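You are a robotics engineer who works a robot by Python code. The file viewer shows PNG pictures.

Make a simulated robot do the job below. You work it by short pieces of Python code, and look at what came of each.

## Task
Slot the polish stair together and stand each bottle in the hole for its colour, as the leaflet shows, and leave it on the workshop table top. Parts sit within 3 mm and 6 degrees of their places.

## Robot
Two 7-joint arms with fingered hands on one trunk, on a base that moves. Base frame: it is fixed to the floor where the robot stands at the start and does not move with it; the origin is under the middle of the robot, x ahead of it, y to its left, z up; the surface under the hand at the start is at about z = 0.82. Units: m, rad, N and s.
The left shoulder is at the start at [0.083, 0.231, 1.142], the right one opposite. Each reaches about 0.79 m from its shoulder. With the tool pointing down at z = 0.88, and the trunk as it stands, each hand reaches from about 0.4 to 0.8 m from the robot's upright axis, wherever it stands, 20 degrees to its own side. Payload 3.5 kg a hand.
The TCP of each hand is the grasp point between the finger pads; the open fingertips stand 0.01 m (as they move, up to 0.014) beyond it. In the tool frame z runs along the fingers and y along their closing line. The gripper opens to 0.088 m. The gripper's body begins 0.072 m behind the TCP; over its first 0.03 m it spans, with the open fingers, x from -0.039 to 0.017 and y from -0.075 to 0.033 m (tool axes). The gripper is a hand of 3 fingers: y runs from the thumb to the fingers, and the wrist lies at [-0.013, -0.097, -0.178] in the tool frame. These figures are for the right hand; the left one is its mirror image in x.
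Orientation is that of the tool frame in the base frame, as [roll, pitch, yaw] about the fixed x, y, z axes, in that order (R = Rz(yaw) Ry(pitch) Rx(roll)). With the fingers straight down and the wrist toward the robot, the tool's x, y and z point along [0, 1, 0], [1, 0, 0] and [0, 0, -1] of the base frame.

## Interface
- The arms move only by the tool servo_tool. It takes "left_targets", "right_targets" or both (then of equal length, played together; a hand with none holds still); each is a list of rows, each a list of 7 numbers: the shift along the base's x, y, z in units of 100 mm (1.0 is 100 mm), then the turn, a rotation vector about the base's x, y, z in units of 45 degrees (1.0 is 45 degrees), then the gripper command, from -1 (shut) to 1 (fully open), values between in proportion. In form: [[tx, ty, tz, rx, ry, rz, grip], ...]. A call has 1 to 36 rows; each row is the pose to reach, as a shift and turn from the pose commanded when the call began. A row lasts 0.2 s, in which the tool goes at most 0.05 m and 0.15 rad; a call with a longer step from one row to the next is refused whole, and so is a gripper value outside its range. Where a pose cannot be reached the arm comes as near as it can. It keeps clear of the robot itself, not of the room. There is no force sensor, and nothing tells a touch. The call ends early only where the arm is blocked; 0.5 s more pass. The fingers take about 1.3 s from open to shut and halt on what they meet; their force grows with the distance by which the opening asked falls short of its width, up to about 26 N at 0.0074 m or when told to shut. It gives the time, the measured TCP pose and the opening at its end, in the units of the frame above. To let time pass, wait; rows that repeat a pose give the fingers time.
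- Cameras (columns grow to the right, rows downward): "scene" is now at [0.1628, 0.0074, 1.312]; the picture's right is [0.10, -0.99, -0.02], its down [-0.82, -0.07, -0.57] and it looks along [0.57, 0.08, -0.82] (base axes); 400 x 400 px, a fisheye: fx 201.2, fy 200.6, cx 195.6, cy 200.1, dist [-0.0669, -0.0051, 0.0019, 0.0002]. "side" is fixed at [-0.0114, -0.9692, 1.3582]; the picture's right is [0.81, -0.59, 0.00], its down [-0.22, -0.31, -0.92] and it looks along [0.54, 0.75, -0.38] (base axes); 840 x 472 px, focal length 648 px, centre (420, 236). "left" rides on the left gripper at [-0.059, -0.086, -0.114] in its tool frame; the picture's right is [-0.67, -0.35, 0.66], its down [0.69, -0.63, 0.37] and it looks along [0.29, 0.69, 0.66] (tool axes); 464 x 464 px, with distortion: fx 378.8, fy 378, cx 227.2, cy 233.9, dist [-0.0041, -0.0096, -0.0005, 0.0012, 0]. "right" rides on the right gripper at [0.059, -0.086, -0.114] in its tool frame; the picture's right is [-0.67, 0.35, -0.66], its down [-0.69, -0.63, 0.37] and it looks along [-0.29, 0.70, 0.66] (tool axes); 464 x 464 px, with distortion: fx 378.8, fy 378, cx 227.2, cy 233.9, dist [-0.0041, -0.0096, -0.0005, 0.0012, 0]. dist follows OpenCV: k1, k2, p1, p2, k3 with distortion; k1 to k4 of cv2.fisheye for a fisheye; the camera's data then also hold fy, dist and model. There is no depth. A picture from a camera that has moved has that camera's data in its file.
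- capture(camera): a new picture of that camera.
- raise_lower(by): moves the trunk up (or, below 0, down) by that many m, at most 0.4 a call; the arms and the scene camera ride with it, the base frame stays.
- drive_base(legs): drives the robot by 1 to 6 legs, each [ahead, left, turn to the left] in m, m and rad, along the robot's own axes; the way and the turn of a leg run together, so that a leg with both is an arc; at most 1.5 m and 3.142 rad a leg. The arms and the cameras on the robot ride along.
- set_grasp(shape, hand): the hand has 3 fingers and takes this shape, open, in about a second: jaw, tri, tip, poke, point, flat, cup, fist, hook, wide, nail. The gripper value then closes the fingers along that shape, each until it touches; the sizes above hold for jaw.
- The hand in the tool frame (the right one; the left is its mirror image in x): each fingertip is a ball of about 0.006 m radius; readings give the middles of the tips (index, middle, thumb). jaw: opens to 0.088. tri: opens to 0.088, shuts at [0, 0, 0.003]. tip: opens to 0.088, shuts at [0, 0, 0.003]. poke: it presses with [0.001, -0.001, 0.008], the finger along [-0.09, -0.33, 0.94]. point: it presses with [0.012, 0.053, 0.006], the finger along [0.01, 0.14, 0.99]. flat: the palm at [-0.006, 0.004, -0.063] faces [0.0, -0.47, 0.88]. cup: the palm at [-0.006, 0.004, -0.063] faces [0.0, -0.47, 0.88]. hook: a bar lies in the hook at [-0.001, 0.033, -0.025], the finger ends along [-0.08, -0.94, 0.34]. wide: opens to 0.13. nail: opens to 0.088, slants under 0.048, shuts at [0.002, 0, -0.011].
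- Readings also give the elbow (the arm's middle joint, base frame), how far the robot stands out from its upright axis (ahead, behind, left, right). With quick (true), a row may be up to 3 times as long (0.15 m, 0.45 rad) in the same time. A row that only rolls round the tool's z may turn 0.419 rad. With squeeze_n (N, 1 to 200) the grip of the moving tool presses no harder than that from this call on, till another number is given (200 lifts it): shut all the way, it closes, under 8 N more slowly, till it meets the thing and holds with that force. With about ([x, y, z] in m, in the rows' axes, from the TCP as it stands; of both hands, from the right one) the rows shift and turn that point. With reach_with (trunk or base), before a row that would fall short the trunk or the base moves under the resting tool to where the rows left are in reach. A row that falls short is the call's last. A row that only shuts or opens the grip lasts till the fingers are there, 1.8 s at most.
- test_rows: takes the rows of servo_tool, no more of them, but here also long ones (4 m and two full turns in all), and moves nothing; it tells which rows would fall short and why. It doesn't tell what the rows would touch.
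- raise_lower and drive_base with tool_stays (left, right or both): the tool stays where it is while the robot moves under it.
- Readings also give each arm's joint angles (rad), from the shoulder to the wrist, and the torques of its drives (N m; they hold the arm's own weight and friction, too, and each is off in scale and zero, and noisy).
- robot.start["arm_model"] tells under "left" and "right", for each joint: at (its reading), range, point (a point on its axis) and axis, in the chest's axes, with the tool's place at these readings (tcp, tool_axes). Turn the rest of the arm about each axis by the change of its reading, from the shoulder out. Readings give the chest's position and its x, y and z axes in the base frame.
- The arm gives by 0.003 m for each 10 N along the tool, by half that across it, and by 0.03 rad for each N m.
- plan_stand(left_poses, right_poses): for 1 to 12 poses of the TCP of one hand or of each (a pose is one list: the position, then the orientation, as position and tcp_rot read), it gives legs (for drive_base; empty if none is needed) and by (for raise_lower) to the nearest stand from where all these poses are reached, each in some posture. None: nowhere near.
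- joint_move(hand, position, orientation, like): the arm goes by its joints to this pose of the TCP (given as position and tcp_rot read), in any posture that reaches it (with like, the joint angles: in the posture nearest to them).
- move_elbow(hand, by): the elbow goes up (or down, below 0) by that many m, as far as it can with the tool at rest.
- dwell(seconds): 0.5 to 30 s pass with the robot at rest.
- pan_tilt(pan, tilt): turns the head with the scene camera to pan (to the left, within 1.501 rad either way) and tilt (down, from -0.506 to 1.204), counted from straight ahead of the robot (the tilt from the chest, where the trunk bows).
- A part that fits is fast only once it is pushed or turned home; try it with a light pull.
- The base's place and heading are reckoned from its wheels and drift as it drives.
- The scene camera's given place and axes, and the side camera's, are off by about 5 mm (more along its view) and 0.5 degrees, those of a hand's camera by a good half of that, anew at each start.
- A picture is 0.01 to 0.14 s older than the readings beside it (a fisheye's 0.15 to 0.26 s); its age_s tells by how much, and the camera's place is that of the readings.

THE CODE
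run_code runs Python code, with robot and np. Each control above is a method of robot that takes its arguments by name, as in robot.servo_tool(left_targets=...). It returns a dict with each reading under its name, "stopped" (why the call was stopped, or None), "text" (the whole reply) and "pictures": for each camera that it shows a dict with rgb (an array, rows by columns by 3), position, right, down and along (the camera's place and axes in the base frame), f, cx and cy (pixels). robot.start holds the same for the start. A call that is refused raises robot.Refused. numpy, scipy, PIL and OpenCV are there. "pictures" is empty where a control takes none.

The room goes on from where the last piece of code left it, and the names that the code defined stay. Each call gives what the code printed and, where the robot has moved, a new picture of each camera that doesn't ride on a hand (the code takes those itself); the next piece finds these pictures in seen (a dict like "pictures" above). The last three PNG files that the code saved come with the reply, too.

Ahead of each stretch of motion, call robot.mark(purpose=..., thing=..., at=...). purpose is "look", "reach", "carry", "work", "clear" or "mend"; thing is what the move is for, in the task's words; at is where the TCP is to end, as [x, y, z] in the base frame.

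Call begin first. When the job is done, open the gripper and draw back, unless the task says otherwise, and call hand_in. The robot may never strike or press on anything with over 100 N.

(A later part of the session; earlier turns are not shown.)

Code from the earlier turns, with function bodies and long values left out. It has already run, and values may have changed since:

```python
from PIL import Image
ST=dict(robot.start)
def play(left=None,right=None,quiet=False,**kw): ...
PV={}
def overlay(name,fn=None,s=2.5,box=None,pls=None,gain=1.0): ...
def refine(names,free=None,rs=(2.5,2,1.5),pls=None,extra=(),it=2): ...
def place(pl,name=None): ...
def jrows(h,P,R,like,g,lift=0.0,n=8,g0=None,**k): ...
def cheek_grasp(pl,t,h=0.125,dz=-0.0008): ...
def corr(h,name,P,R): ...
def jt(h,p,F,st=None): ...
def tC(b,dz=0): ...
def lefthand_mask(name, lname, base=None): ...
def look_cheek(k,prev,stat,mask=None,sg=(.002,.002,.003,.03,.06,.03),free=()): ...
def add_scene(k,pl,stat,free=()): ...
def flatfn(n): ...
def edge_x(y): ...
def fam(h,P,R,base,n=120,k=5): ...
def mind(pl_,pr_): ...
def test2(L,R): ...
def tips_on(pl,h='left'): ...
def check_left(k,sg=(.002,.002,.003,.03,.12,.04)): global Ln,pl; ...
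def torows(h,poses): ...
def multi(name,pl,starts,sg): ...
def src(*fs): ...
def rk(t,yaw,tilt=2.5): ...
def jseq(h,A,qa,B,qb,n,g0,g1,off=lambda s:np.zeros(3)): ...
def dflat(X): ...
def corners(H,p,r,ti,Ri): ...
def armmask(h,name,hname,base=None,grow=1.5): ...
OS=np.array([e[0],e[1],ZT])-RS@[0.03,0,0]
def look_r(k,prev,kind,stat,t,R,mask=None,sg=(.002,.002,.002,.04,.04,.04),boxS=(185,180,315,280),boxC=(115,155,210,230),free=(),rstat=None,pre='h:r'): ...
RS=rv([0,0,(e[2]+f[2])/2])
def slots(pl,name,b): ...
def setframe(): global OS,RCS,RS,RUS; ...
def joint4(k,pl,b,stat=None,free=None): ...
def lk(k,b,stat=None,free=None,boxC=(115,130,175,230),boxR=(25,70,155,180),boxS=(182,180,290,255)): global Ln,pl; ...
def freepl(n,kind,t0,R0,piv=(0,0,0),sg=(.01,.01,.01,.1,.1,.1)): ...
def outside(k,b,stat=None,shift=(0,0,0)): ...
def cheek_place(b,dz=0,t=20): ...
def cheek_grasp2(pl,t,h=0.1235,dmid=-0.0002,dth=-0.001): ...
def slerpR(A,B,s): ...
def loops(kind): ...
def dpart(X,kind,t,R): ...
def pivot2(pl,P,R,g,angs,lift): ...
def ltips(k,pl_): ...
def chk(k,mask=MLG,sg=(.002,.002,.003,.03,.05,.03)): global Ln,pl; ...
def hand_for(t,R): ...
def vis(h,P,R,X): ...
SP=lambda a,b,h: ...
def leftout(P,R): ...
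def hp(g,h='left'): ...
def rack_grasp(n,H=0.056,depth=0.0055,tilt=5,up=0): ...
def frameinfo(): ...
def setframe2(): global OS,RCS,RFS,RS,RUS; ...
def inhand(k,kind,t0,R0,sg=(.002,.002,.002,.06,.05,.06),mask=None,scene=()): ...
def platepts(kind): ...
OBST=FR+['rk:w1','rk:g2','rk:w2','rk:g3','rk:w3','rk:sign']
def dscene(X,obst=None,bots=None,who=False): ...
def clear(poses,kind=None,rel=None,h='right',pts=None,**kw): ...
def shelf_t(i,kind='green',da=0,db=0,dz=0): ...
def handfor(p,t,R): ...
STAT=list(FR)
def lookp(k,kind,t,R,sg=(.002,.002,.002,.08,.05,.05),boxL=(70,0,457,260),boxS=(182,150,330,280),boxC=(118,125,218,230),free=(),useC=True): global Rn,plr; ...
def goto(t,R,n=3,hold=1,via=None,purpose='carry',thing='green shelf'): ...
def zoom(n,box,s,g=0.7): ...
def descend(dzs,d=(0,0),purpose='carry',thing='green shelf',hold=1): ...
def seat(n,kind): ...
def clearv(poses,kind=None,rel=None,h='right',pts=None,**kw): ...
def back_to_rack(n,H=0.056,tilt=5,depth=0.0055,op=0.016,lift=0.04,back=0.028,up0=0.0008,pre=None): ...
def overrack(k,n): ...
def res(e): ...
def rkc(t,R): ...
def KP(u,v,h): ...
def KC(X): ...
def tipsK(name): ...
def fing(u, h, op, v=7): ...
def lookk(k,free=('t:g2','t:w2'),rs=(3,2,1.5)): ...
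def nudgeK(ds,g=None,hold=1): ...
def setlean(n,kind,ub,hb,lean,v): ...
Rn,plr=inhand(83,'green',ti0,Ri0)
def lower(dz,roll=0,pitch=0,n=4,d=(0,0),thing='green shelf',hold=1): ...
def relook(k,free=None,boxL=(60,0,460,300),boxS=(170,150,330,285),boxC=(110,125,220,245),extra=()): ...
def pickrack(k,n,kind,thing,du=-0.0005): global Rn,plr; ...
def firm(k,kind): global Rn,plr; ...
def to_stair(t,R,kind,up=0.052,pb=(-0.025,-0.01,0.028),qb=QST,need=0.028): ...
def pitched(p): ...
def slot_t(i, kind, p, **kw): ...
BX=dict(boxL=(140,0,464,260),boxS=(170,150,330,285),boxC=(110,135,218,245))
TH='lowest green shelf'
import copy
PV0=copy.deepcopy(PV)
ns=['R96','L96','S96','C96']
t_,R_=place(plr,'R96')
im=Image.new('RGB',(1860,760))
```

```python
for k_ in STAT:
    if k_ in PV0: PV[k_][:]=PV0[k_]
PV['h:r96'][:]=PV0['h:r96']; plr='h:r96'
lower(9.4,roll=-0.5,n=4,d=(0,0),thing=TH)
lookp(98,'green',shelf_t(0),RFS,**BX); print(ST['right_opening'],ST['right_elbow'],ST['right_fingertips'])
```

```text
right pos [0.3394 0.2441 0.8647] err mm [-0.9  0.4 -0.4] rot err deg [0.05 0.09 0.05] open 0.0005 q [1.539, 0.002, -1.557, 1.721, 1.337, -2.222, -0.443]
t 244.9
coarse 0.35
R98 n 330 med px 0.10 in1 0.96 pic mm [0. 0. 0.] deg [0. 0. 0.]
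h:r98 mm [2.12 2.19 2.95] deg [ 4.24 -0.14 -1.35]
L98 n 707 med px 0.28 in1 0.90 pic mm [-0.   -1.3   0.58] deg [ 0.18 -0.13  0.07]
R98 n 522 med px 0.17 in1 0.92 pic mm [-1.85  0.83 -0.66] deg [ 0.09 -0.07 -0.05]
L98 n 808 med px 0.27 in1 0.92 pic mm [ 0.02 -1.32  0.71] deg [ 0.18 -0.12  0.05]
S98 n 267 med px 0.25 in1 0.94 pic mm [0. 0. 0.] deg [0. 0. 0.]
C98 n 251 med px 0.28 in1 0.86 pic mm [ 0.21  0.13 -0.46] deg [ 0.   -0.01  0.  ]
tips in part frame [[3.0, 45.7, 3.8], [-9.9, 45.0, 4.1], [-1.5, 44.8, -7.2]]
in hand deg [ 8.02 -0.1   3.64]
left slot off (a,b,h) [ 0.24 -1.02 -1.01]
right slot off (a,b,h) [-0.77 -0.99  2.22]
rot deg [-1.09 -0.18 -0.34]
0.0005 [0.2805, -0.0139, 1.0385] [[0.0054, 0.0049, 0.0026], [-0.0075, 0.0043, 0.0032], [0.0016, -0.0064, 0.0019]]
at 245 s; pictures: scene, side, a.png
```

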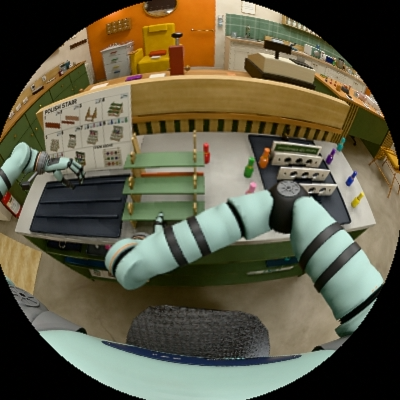

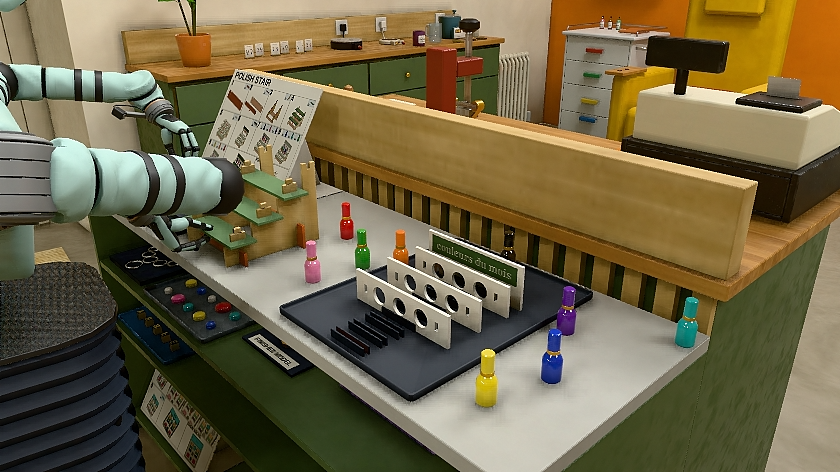

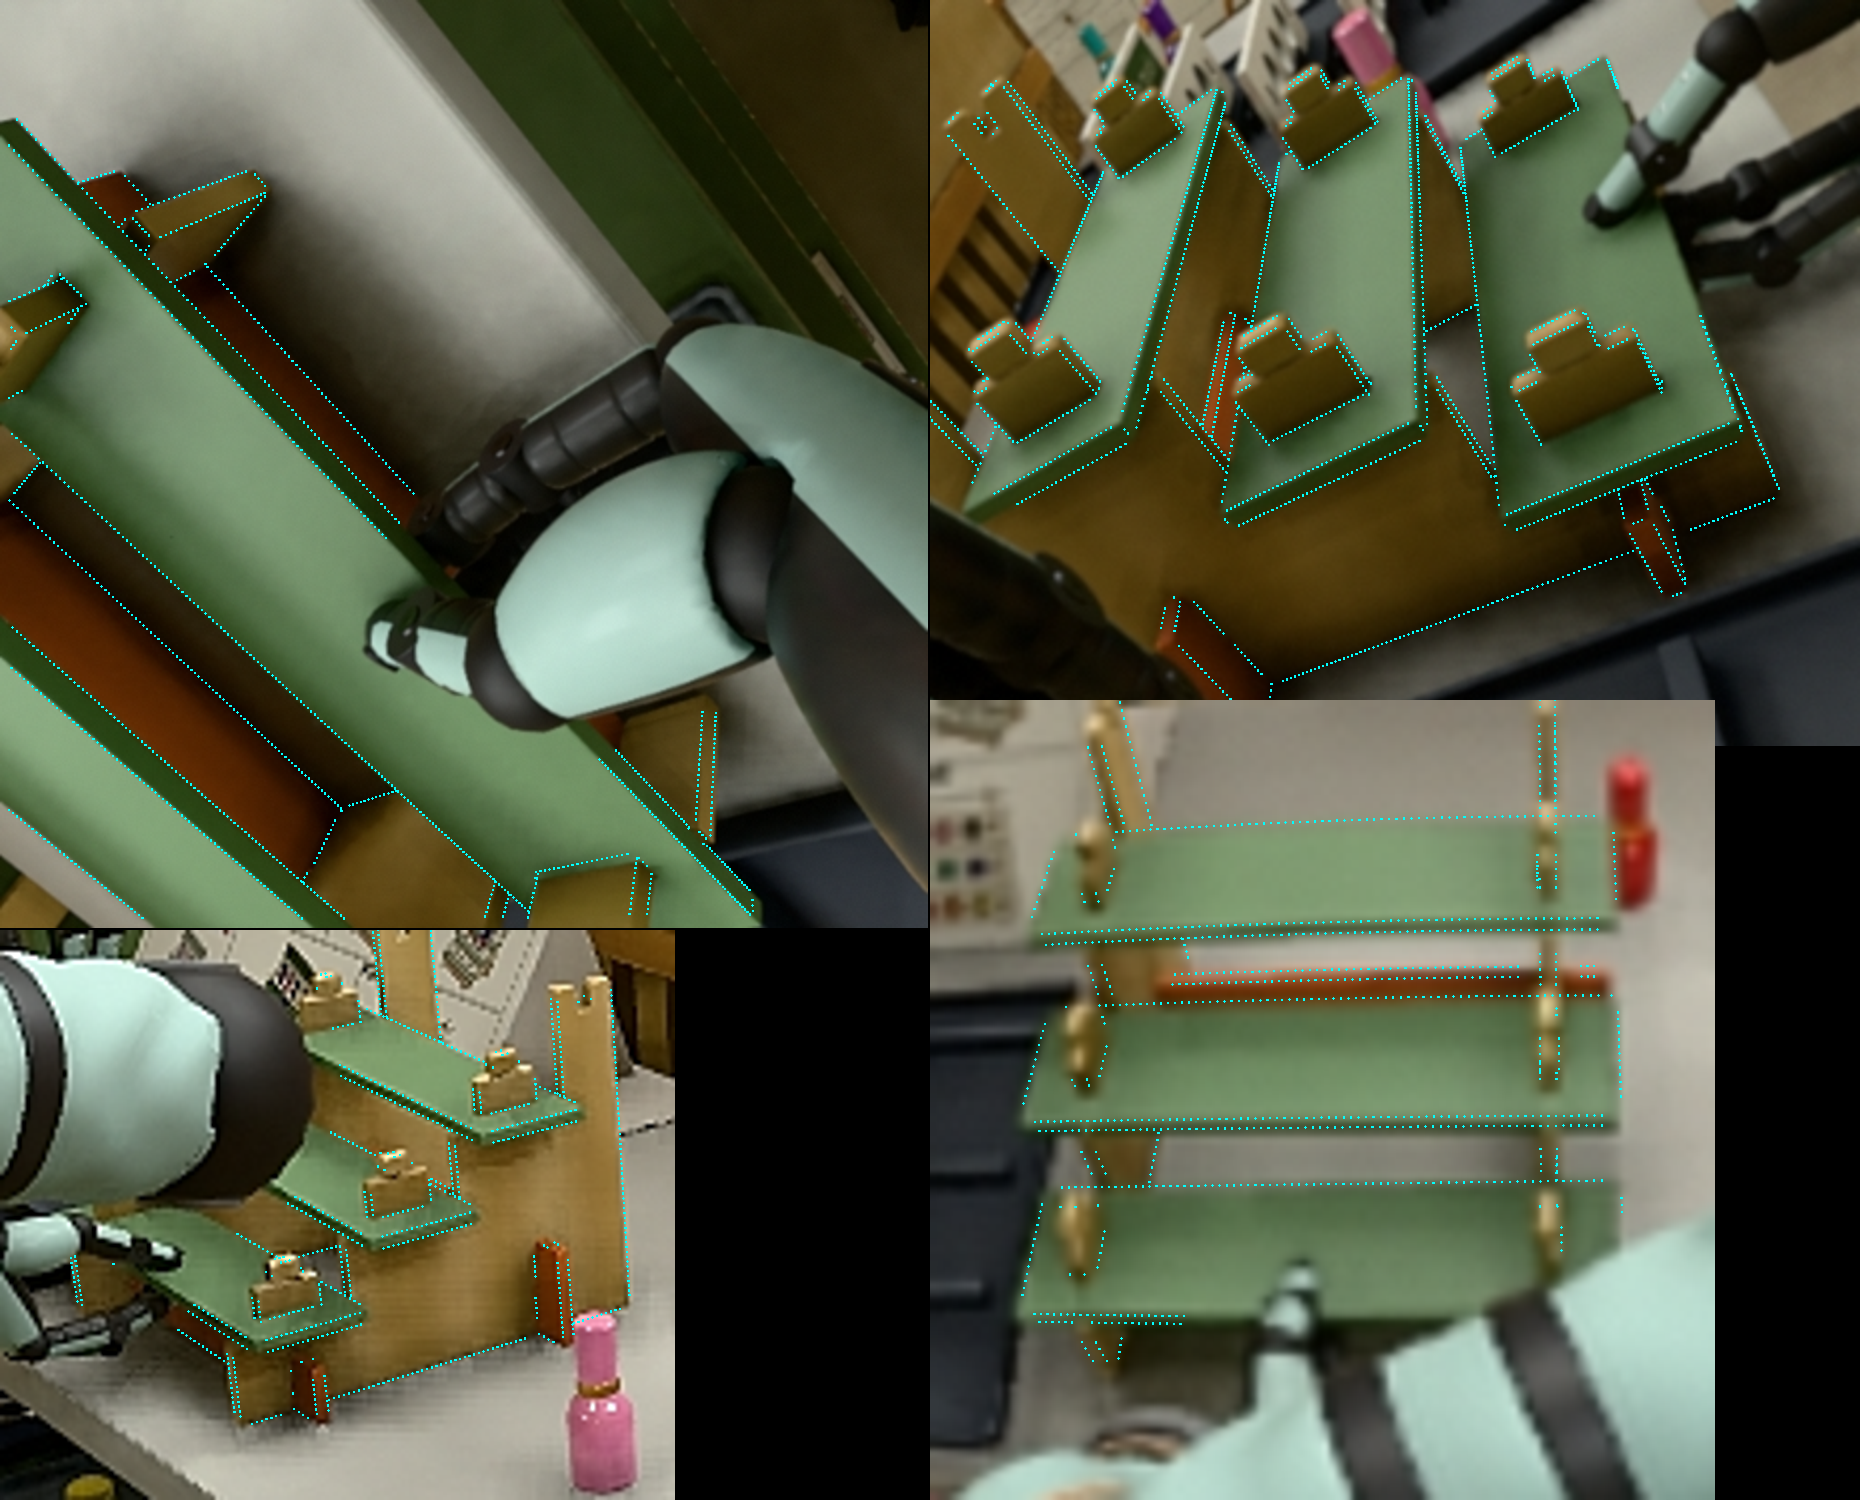

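```python
t_,R_=shelf_t(0),RFS; freepl('s:g1','green',t_,R_,(0,0.028,0),sg=(.002,.002,.001,.01,.01,.01)); STAT.append('s:g1'); OBST.append('s:g1')
pr_,Pg,Rg,ok=back_to_rack('w1',tilt=10,depth=0.0055,op=0.013,back=0.028,up0=0.001,lift=0.05)
print([p[0].round(3).tolist() for p in pr_])
```

```text
31 k 1.4
0hs:g1 0hs:g1 0hs:g1 6htable 25hs:g1 47hs:g1 58hs:g1 68hs:g1 74hs:g1 78hs:g1 80hs:g1 77hs:cR 71hs:cR 65hs:cR 59hs:cR 56hs:cR 58hs:cR 59hs:g2 61hs:cR 61hs:g2 53h:pink 33h:pink 27h:pink 36h:pink 45hrk:w1 32hrk:w1 31hrk:w1 34hrk:w1 33hrk:w1 18hrk:w1 12hrk:w1
every row is in reach
[[0.34, 0.244, 0.866], [0.34, 0.244, 0.866], [0.334, 0.243, 0.867], [0.317, 0.241, 0.87], [0.306, 0.234, 0.898], [0.3, 0.226, 0.922], [0.296, 0.22, 0.932], [0.292, 0.213, 0.941], [0.292, 0.205, 0.947], [0.295, 0.196, 0.951], [0.297, 0.188, 0.955], [0.303, 0.177, 0.956], [0.308, 0.167, 0.958], [0.315, 0.155, 0.958], [0.324, 0.142, 0.957], [0.333, 0.128, 0.956], [0.344, 0.112, 0.953], [0.355, 0.095, 0.95], [0.367, 0.077, 0.947], [0.38, 0.056, 0.943], [0.393, 0.034, 0.939], [0.406, 0.009, 0.934], [0.42, -0.016, 0.93], [0.433, -0.045, 0.927], [0.446, -0.076, 0.923], [0.458, -0.109, 0.922], [0.469, -0.143, 0.921], [0.479, -0.18, 0.924], [0.487, -0.211, 0.922], [0.49, -0.214, 0.907], [0.491, -0.214, 0.901]]
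at 245 s; pictures: scene, side
```

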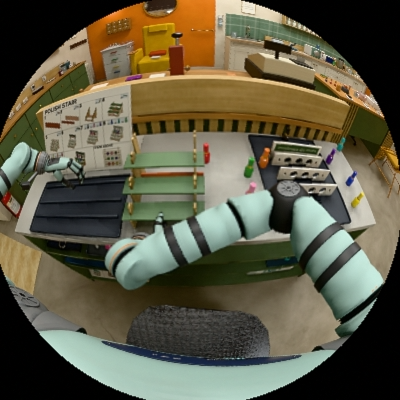

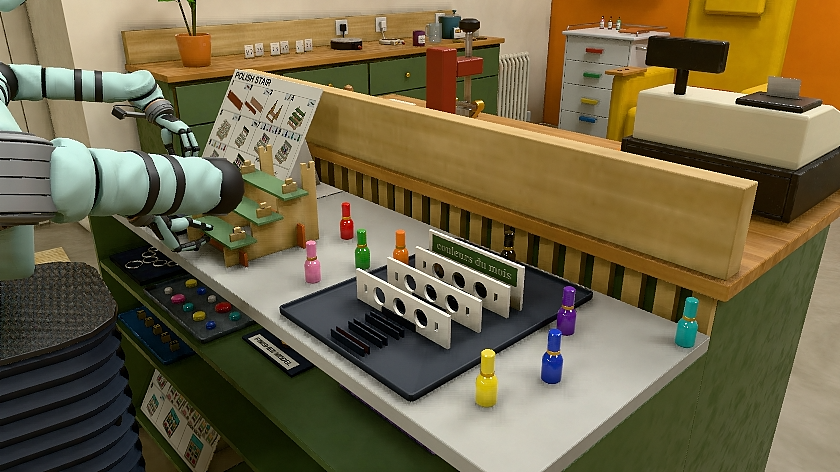

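```python
pr_.insert(4,(np.array([0.3085,0.239,0.879]),pr_[3][1],pr_[3][2]))
def leave(pr_,old,new,k=6):
    robot.mark(purpose='clear',thing=old,at=[float(x) for x in pr_[k][0]])
    robot.mark(purpose='reach',thing=new,at=[float(x) for x in pr_[-1][0]])
    play(right=pr_+[pr_[-1]])
leave(pr_,TH,'top white hole plate')
Rn=overrack(99,'w1'); relook(99)
```

```text
right pos [ 0.4909 -0.2151  0.9012] err mm [-0.1 -0.8  0.7] rot err deg [ 0.07  0.39 -0.2 ] open 0.015 q [0.597, 1.183, -0.346, 1.906, 1.189, -1.208, 0.913]
t 252.3
R99 n 854 med px 0.15 in1 0.98 pic mm [-0.8   0.03 -0.98] deg [ 0.08 -0.02  0.02]
R99 n 856 med px 0.11 in1 0.99 pic mm [-0.49  0.11 -1.  ] deg [0.07 0.03 0.05]
tool err [ 0.0013 -0.0018  0.0003] [ 0.0001 -0.0002  0.0007 -0.0022]
L99 n 886 med px 0.26 in1 0.91 pic mm [ 0.48 -1.01  0.54] deg [ 0.2  -0.12  0.19]
L99 n 869 med px 0.23 in1 0.94 pic mm [ 0.33 -0.27 -0.45] deg [ 0.14 -0.18  0.1 ]
S99 n 205 med px 0.15 in1 0.96 pic mm [0. 0. 0.] deg [0. 0. 0.]
C99 n 294 med px 0.32 in1 0.87 pic mm [-0.03 -0.25 -0.53] deg [-0.03  0.03 -0.03]
s:cL posts (a,b) err mm [[-0.1, 1.0, -0.3], [-0.2, 0.9, -0.1], [-0.2, 0.8, -0.0], [-0.3, 0.7, 0.1]]
s:cR posts (a,b) err mm [[-1.0, 0.3, -0.3], [-1.0, 0.3, -0.3], [-1.1, 0.4, -0.3], [-1.1, 0.4, -0.2]]
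s:g3 [[150.4, 85.7, 114.9], [149.3, -84.3, 115.0]] [-0.03 -0.08 -0.35]
s:g2 [[89.8, 85.0, 78.5], [88.8, -85.0, 78.7]] [-0.07 -0.34 -0.32]
s:g1 [[29.6, 85.4, 42.5], [28.6, -84.6, 42.7]] [-0.07  0.29 -0.32]
at 252 s; pictures: scene, side, a.png, b.png
```

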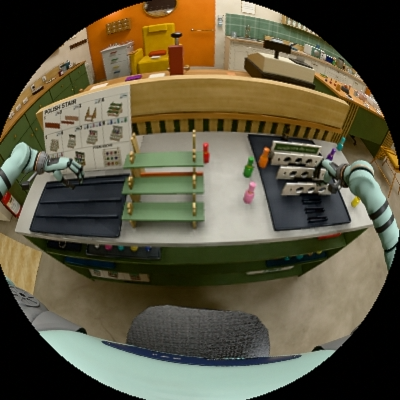

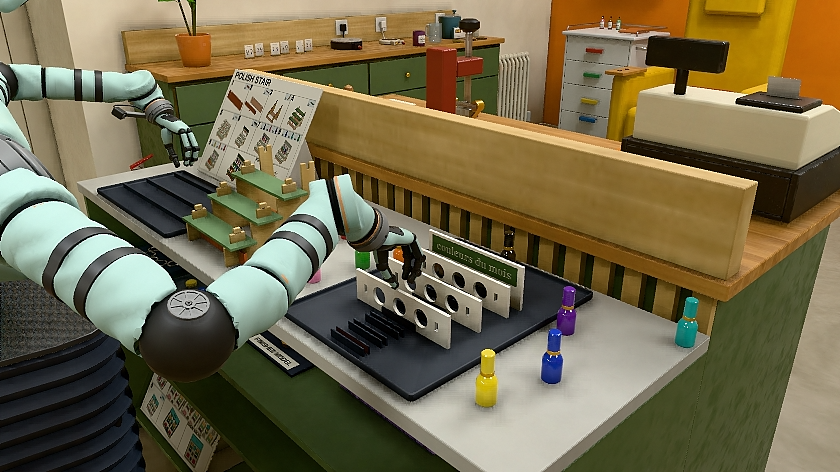

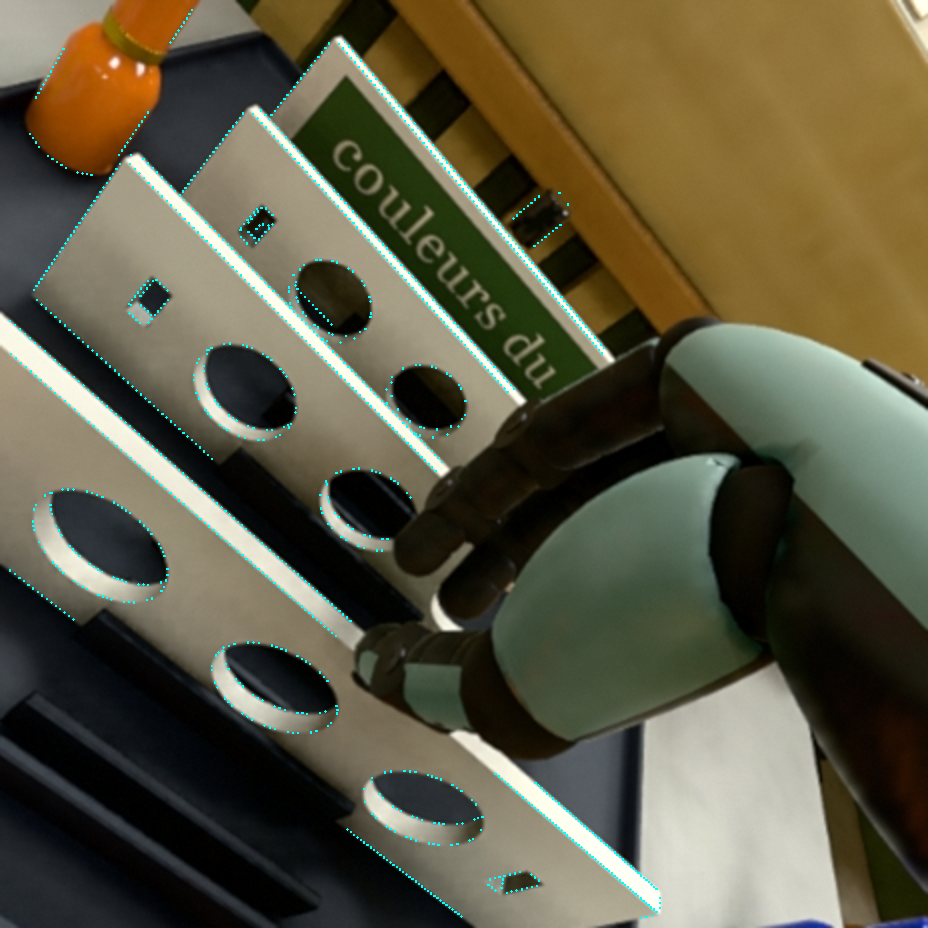

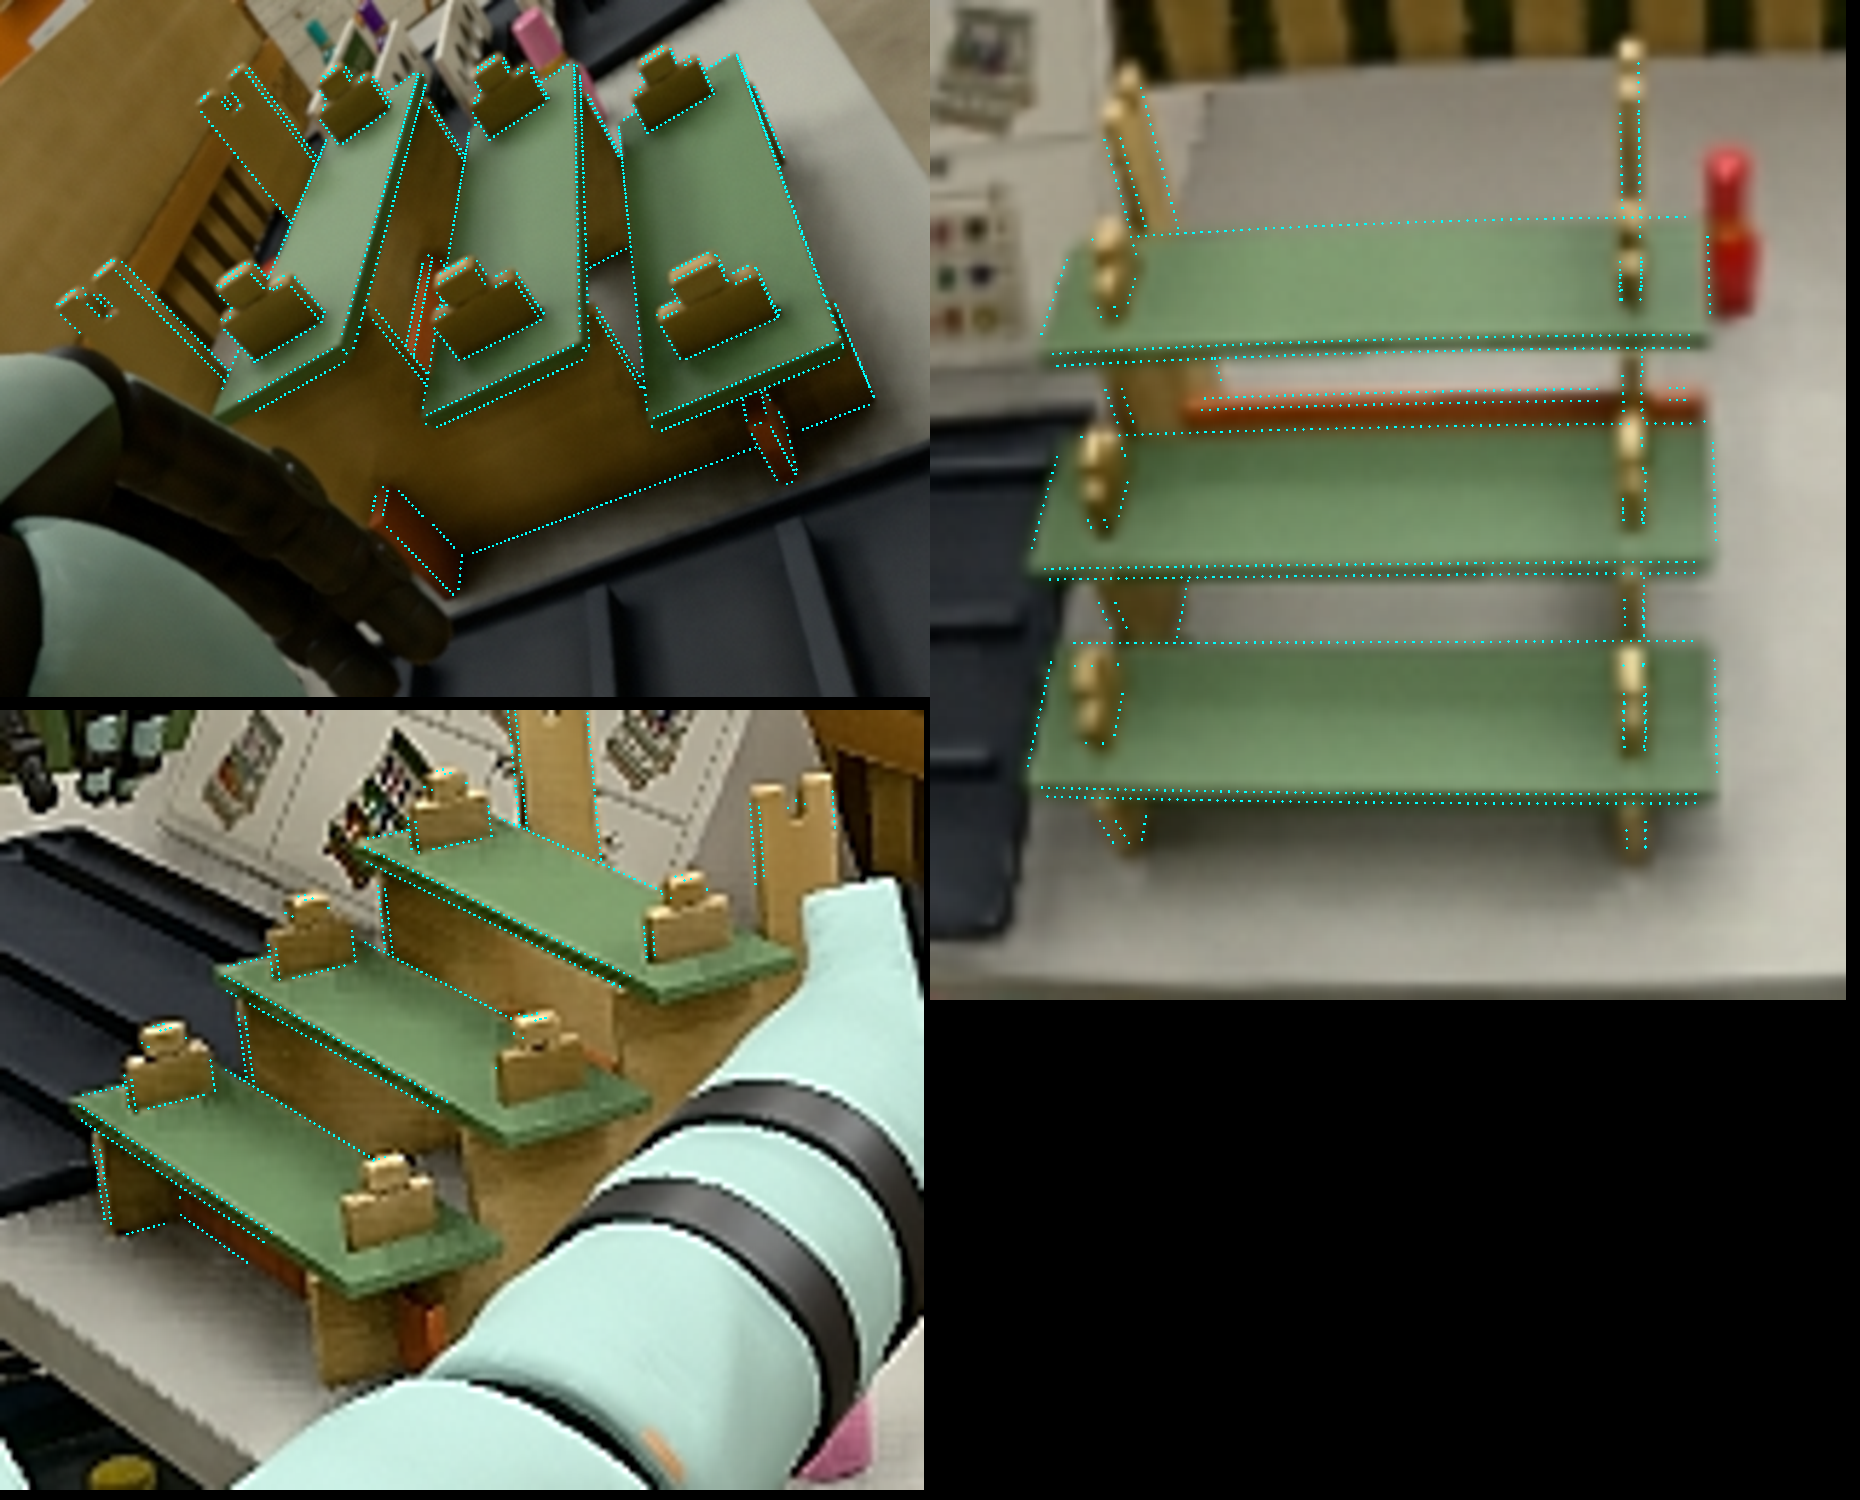

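```python
setframe2(); print(ST['right_elbow'])
TH='top white hole plate'
pickrack(99,'w1','white',TH,du=0)
```

```text
frame [0.3299 0.2414 0.8212] 5.83 spacing 170.58
[0.1182, -0.3863, 1.0208]
right pos [ 0.4895 -0.2102  0.8747] err mm [-0.2  2.3 -1.6] rot err deg [ 0.12  0.26 -0.05] open 0.0062 q [0.555, 1.141, -0.361, 1.901, 1.101, -1.162, 0.909]
t 254.4
opening 0.0062 [[0.0045, 0.0056, 0.0032], [-0.0083, 0.0067, 0.0032], [0.0, -0.0067, 0.0007]]
right pos [ 0.4902 -0.2125  0.8971] err mm [ 0.5 -0.  -1.2] rot err deg [ 0.12  0.26 -0.16] open 0.0048 q [0.586, 1.18, -0.347, 1.918, 1.166, -1.201, 0.923]
t 255.9
opening 0.0048
coarse 0.08
R100 n 413 med px 0.10 in1 1.00 pic mm [0. 0. 0.] deg [0. 0. 0.]
h:r100 mm [-2.44 -0.89 -0.95] deg [-4.25  0.26  0.58]
tips in part frame [[7.7, 47.0, 6.2], [-5.1, 47.2, 7.4], [2.7, 46.8, -6.9]]
in hand mm [-2.9 -5.5 49.3] deg about tool xyz [5.94 0.32 0.5 ] [[0.0045, 0.0056, 0.0032], [-0.0083, 0.0067, 0.0032], [-0.0004, -0.0075, 0.0021]]
at 256 s; pictures: scene, side, a.png
```

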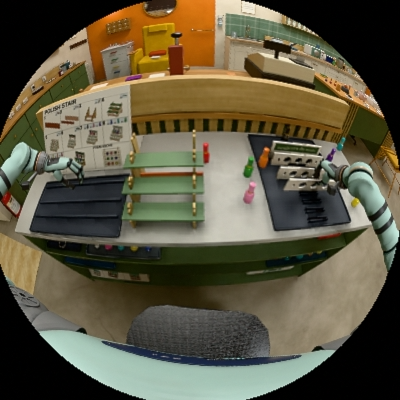

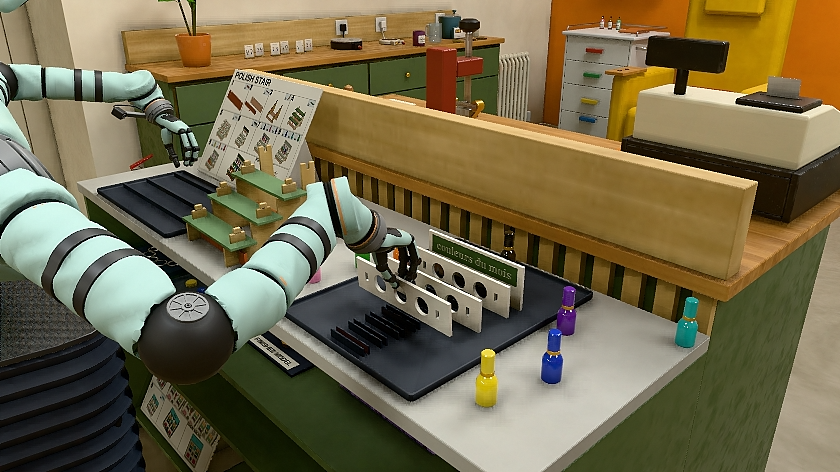

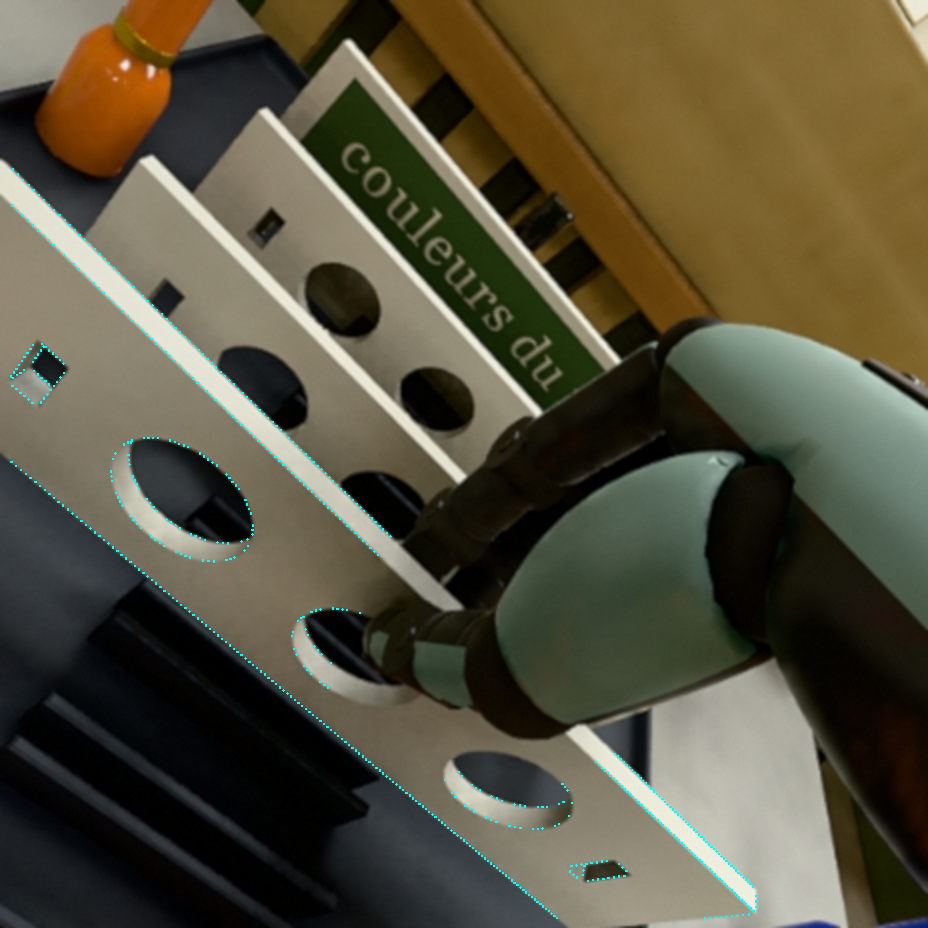

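```python
firm(101,'white')
pr_,Ph,ok=to_stair(slot_t(2,'white',5,da=-0.012,dz=0.024),pitched(5),'white',up=0.04)
```

```text
right pos [ 0.4896 -0.2124  0.9055] err mm [-0.1  0.1 -0.8] rot err deg [ 0.13  0.2  -0.05] open 0.0032 q [0.6, 1.192, -0.344, 1.922, 1.189, -1.213, 0.927]
t 256.9
coarse 0.08
R101 n 415 med px 0.11 in1 0.99 pic mm [0. 0. 0.] deg [0. 0. 0.]
h:r101 mm [-0.01  0.56 -0.34] deg [ 1.01 -1.9   0.63]
tips in part frame [[7.9, 46.8, 5.7], [-6.6, 47.8, 5.9], [4.1, 48.0, -6.4]]
in hand mm [-4.4 -5.9 48.8] deg about tool xyz [ 6.94 -1.56  1.23] [[0.0045, 0.0056, 0.0032], [-0.0099, 0.0056, 0.0019], [0.001, -0.0063, 0.0005]]
0.0032
30 0.1 [ 1.72  0.18 -1.18  1.65  1.57 -2.2  -0.76]
36ptable 59ptable 73prk:w2 77prk:w2 70p:pink 61p:pink 55p:pink 52p:pink 50p:pink 50p:pink 49p:pink 49p:pink 49p:pink 48p:pink 49p:pink 50p:pink 53p:pink 57p:pink 56ps:cR 41ps:cR 32ps:cR 29ps:cR 31ps:cR 34ps:cR 35ps:cL 35ps:cL 25ps:cL 14ps:cL 11ps:cL 11ps:cL
every row is in reach
at 257 s; pictures: scene, side, a.png
```

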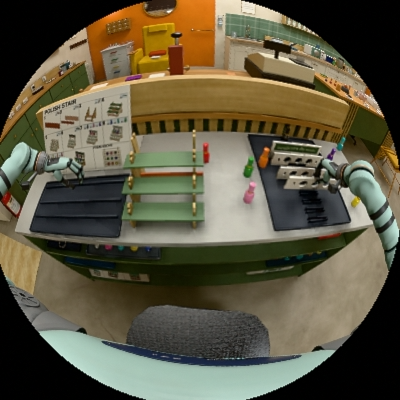

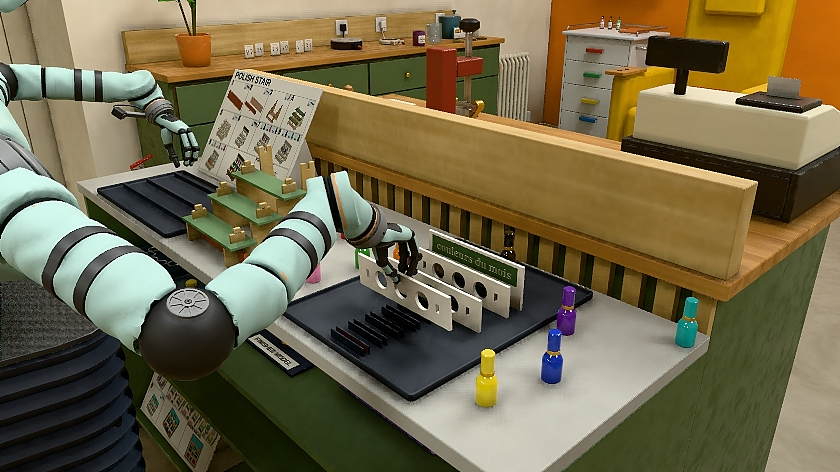

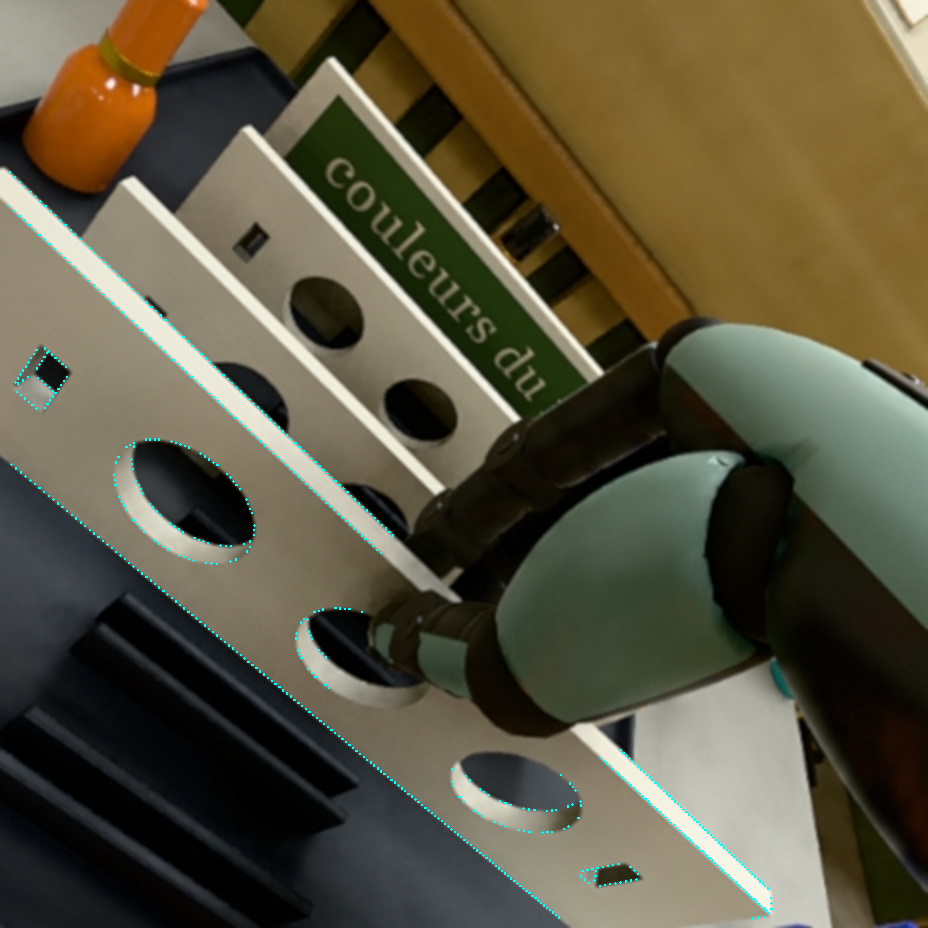

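```python
robot.mark(purpose='carry',thing=TH,at=[float(x) for x in Ph])
play(right=pr_)
BX=dict(boxL=(70,0,400,260),boxS=(190,135,330,265),boxC=(110,120,218,230))
lookp(102,'white',slot_t(2,'white',5),pitched(5),**BX); print(ST['right_opening'],ST['right_elbow']); frameinfo()
```

```text
right pos [0.4448 0.2502 0.9858] err mm [-1.7  0.1  0.5] rot err deg [ 0.02 -0.11  0.1 ] open 0.003 q [1.667, 0.131, -1.199, 1.543, 1.431, -2.1, -0.876]
t 263.7
coarse 0.12
R102 n 422 med px 0.23 in1 1.00 pic mm [0. 0. 0.] deg [0. 0. 0.]
h:r102 mm [-0.24  0.12  0.34] deg [-1.25  1.61 -2.24]
L102 n 766 med px 0.24 in1 0.94 pic mm [ 0.92 -0.64  0.44] deg [ 0.08 -0.07  0.04]
R102 n 775 med px 0.28 in1 0.92 pic mm [-1.34 -1.01  2.34] deg [ 0.09 -0.2  -0.09]
L102 n 801 med px 0.27 in1 0.93 pic mm [ 0.82 -0.74  0.61] deg [ 0.1  -0.1   0.05]
S102 n 337 med px 0.22 in1 0.93 pic mm [0. 0. 0.] deg [0. 0. 0.]
C102 n 92 med px 0.34 in1 0.83 pic mm [-0.14  0.07 -0.24] deg [0.01 0.03 0.01]
tips in part frame [[7.8, 46.8, 5.7], [-5.9, 47.0, 6.1], [4.5, 48.4, -6.4]]
in hand deg [ 5.65 -0.03 -1.12]
left slot off (a,b,h) [-10.93  -1.53  16.46]
right slot off (a,b,h) [-13.65  -1.37  23.27]
rot deg [-2.29  1.26 -0.94]
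0.003 [0.2997, -0.0392, 1.0964]
s:cL posts (a,b) err mm [[0.1, 0.1, -0.3], [0.0, 0.3, -0.1], [-0.1, 0.5, -0.0], [-0.1, 0.7, 0.1]]
s:cR posts (a,b) err mm [[0.0, -0.6, -0.3], [0.0, -0.3, -0.3], [-0.0, 0.1, -0.3], [-0.0, 0.3, -0.2]]
at 264 s; pictures: scene, side, a.png
```

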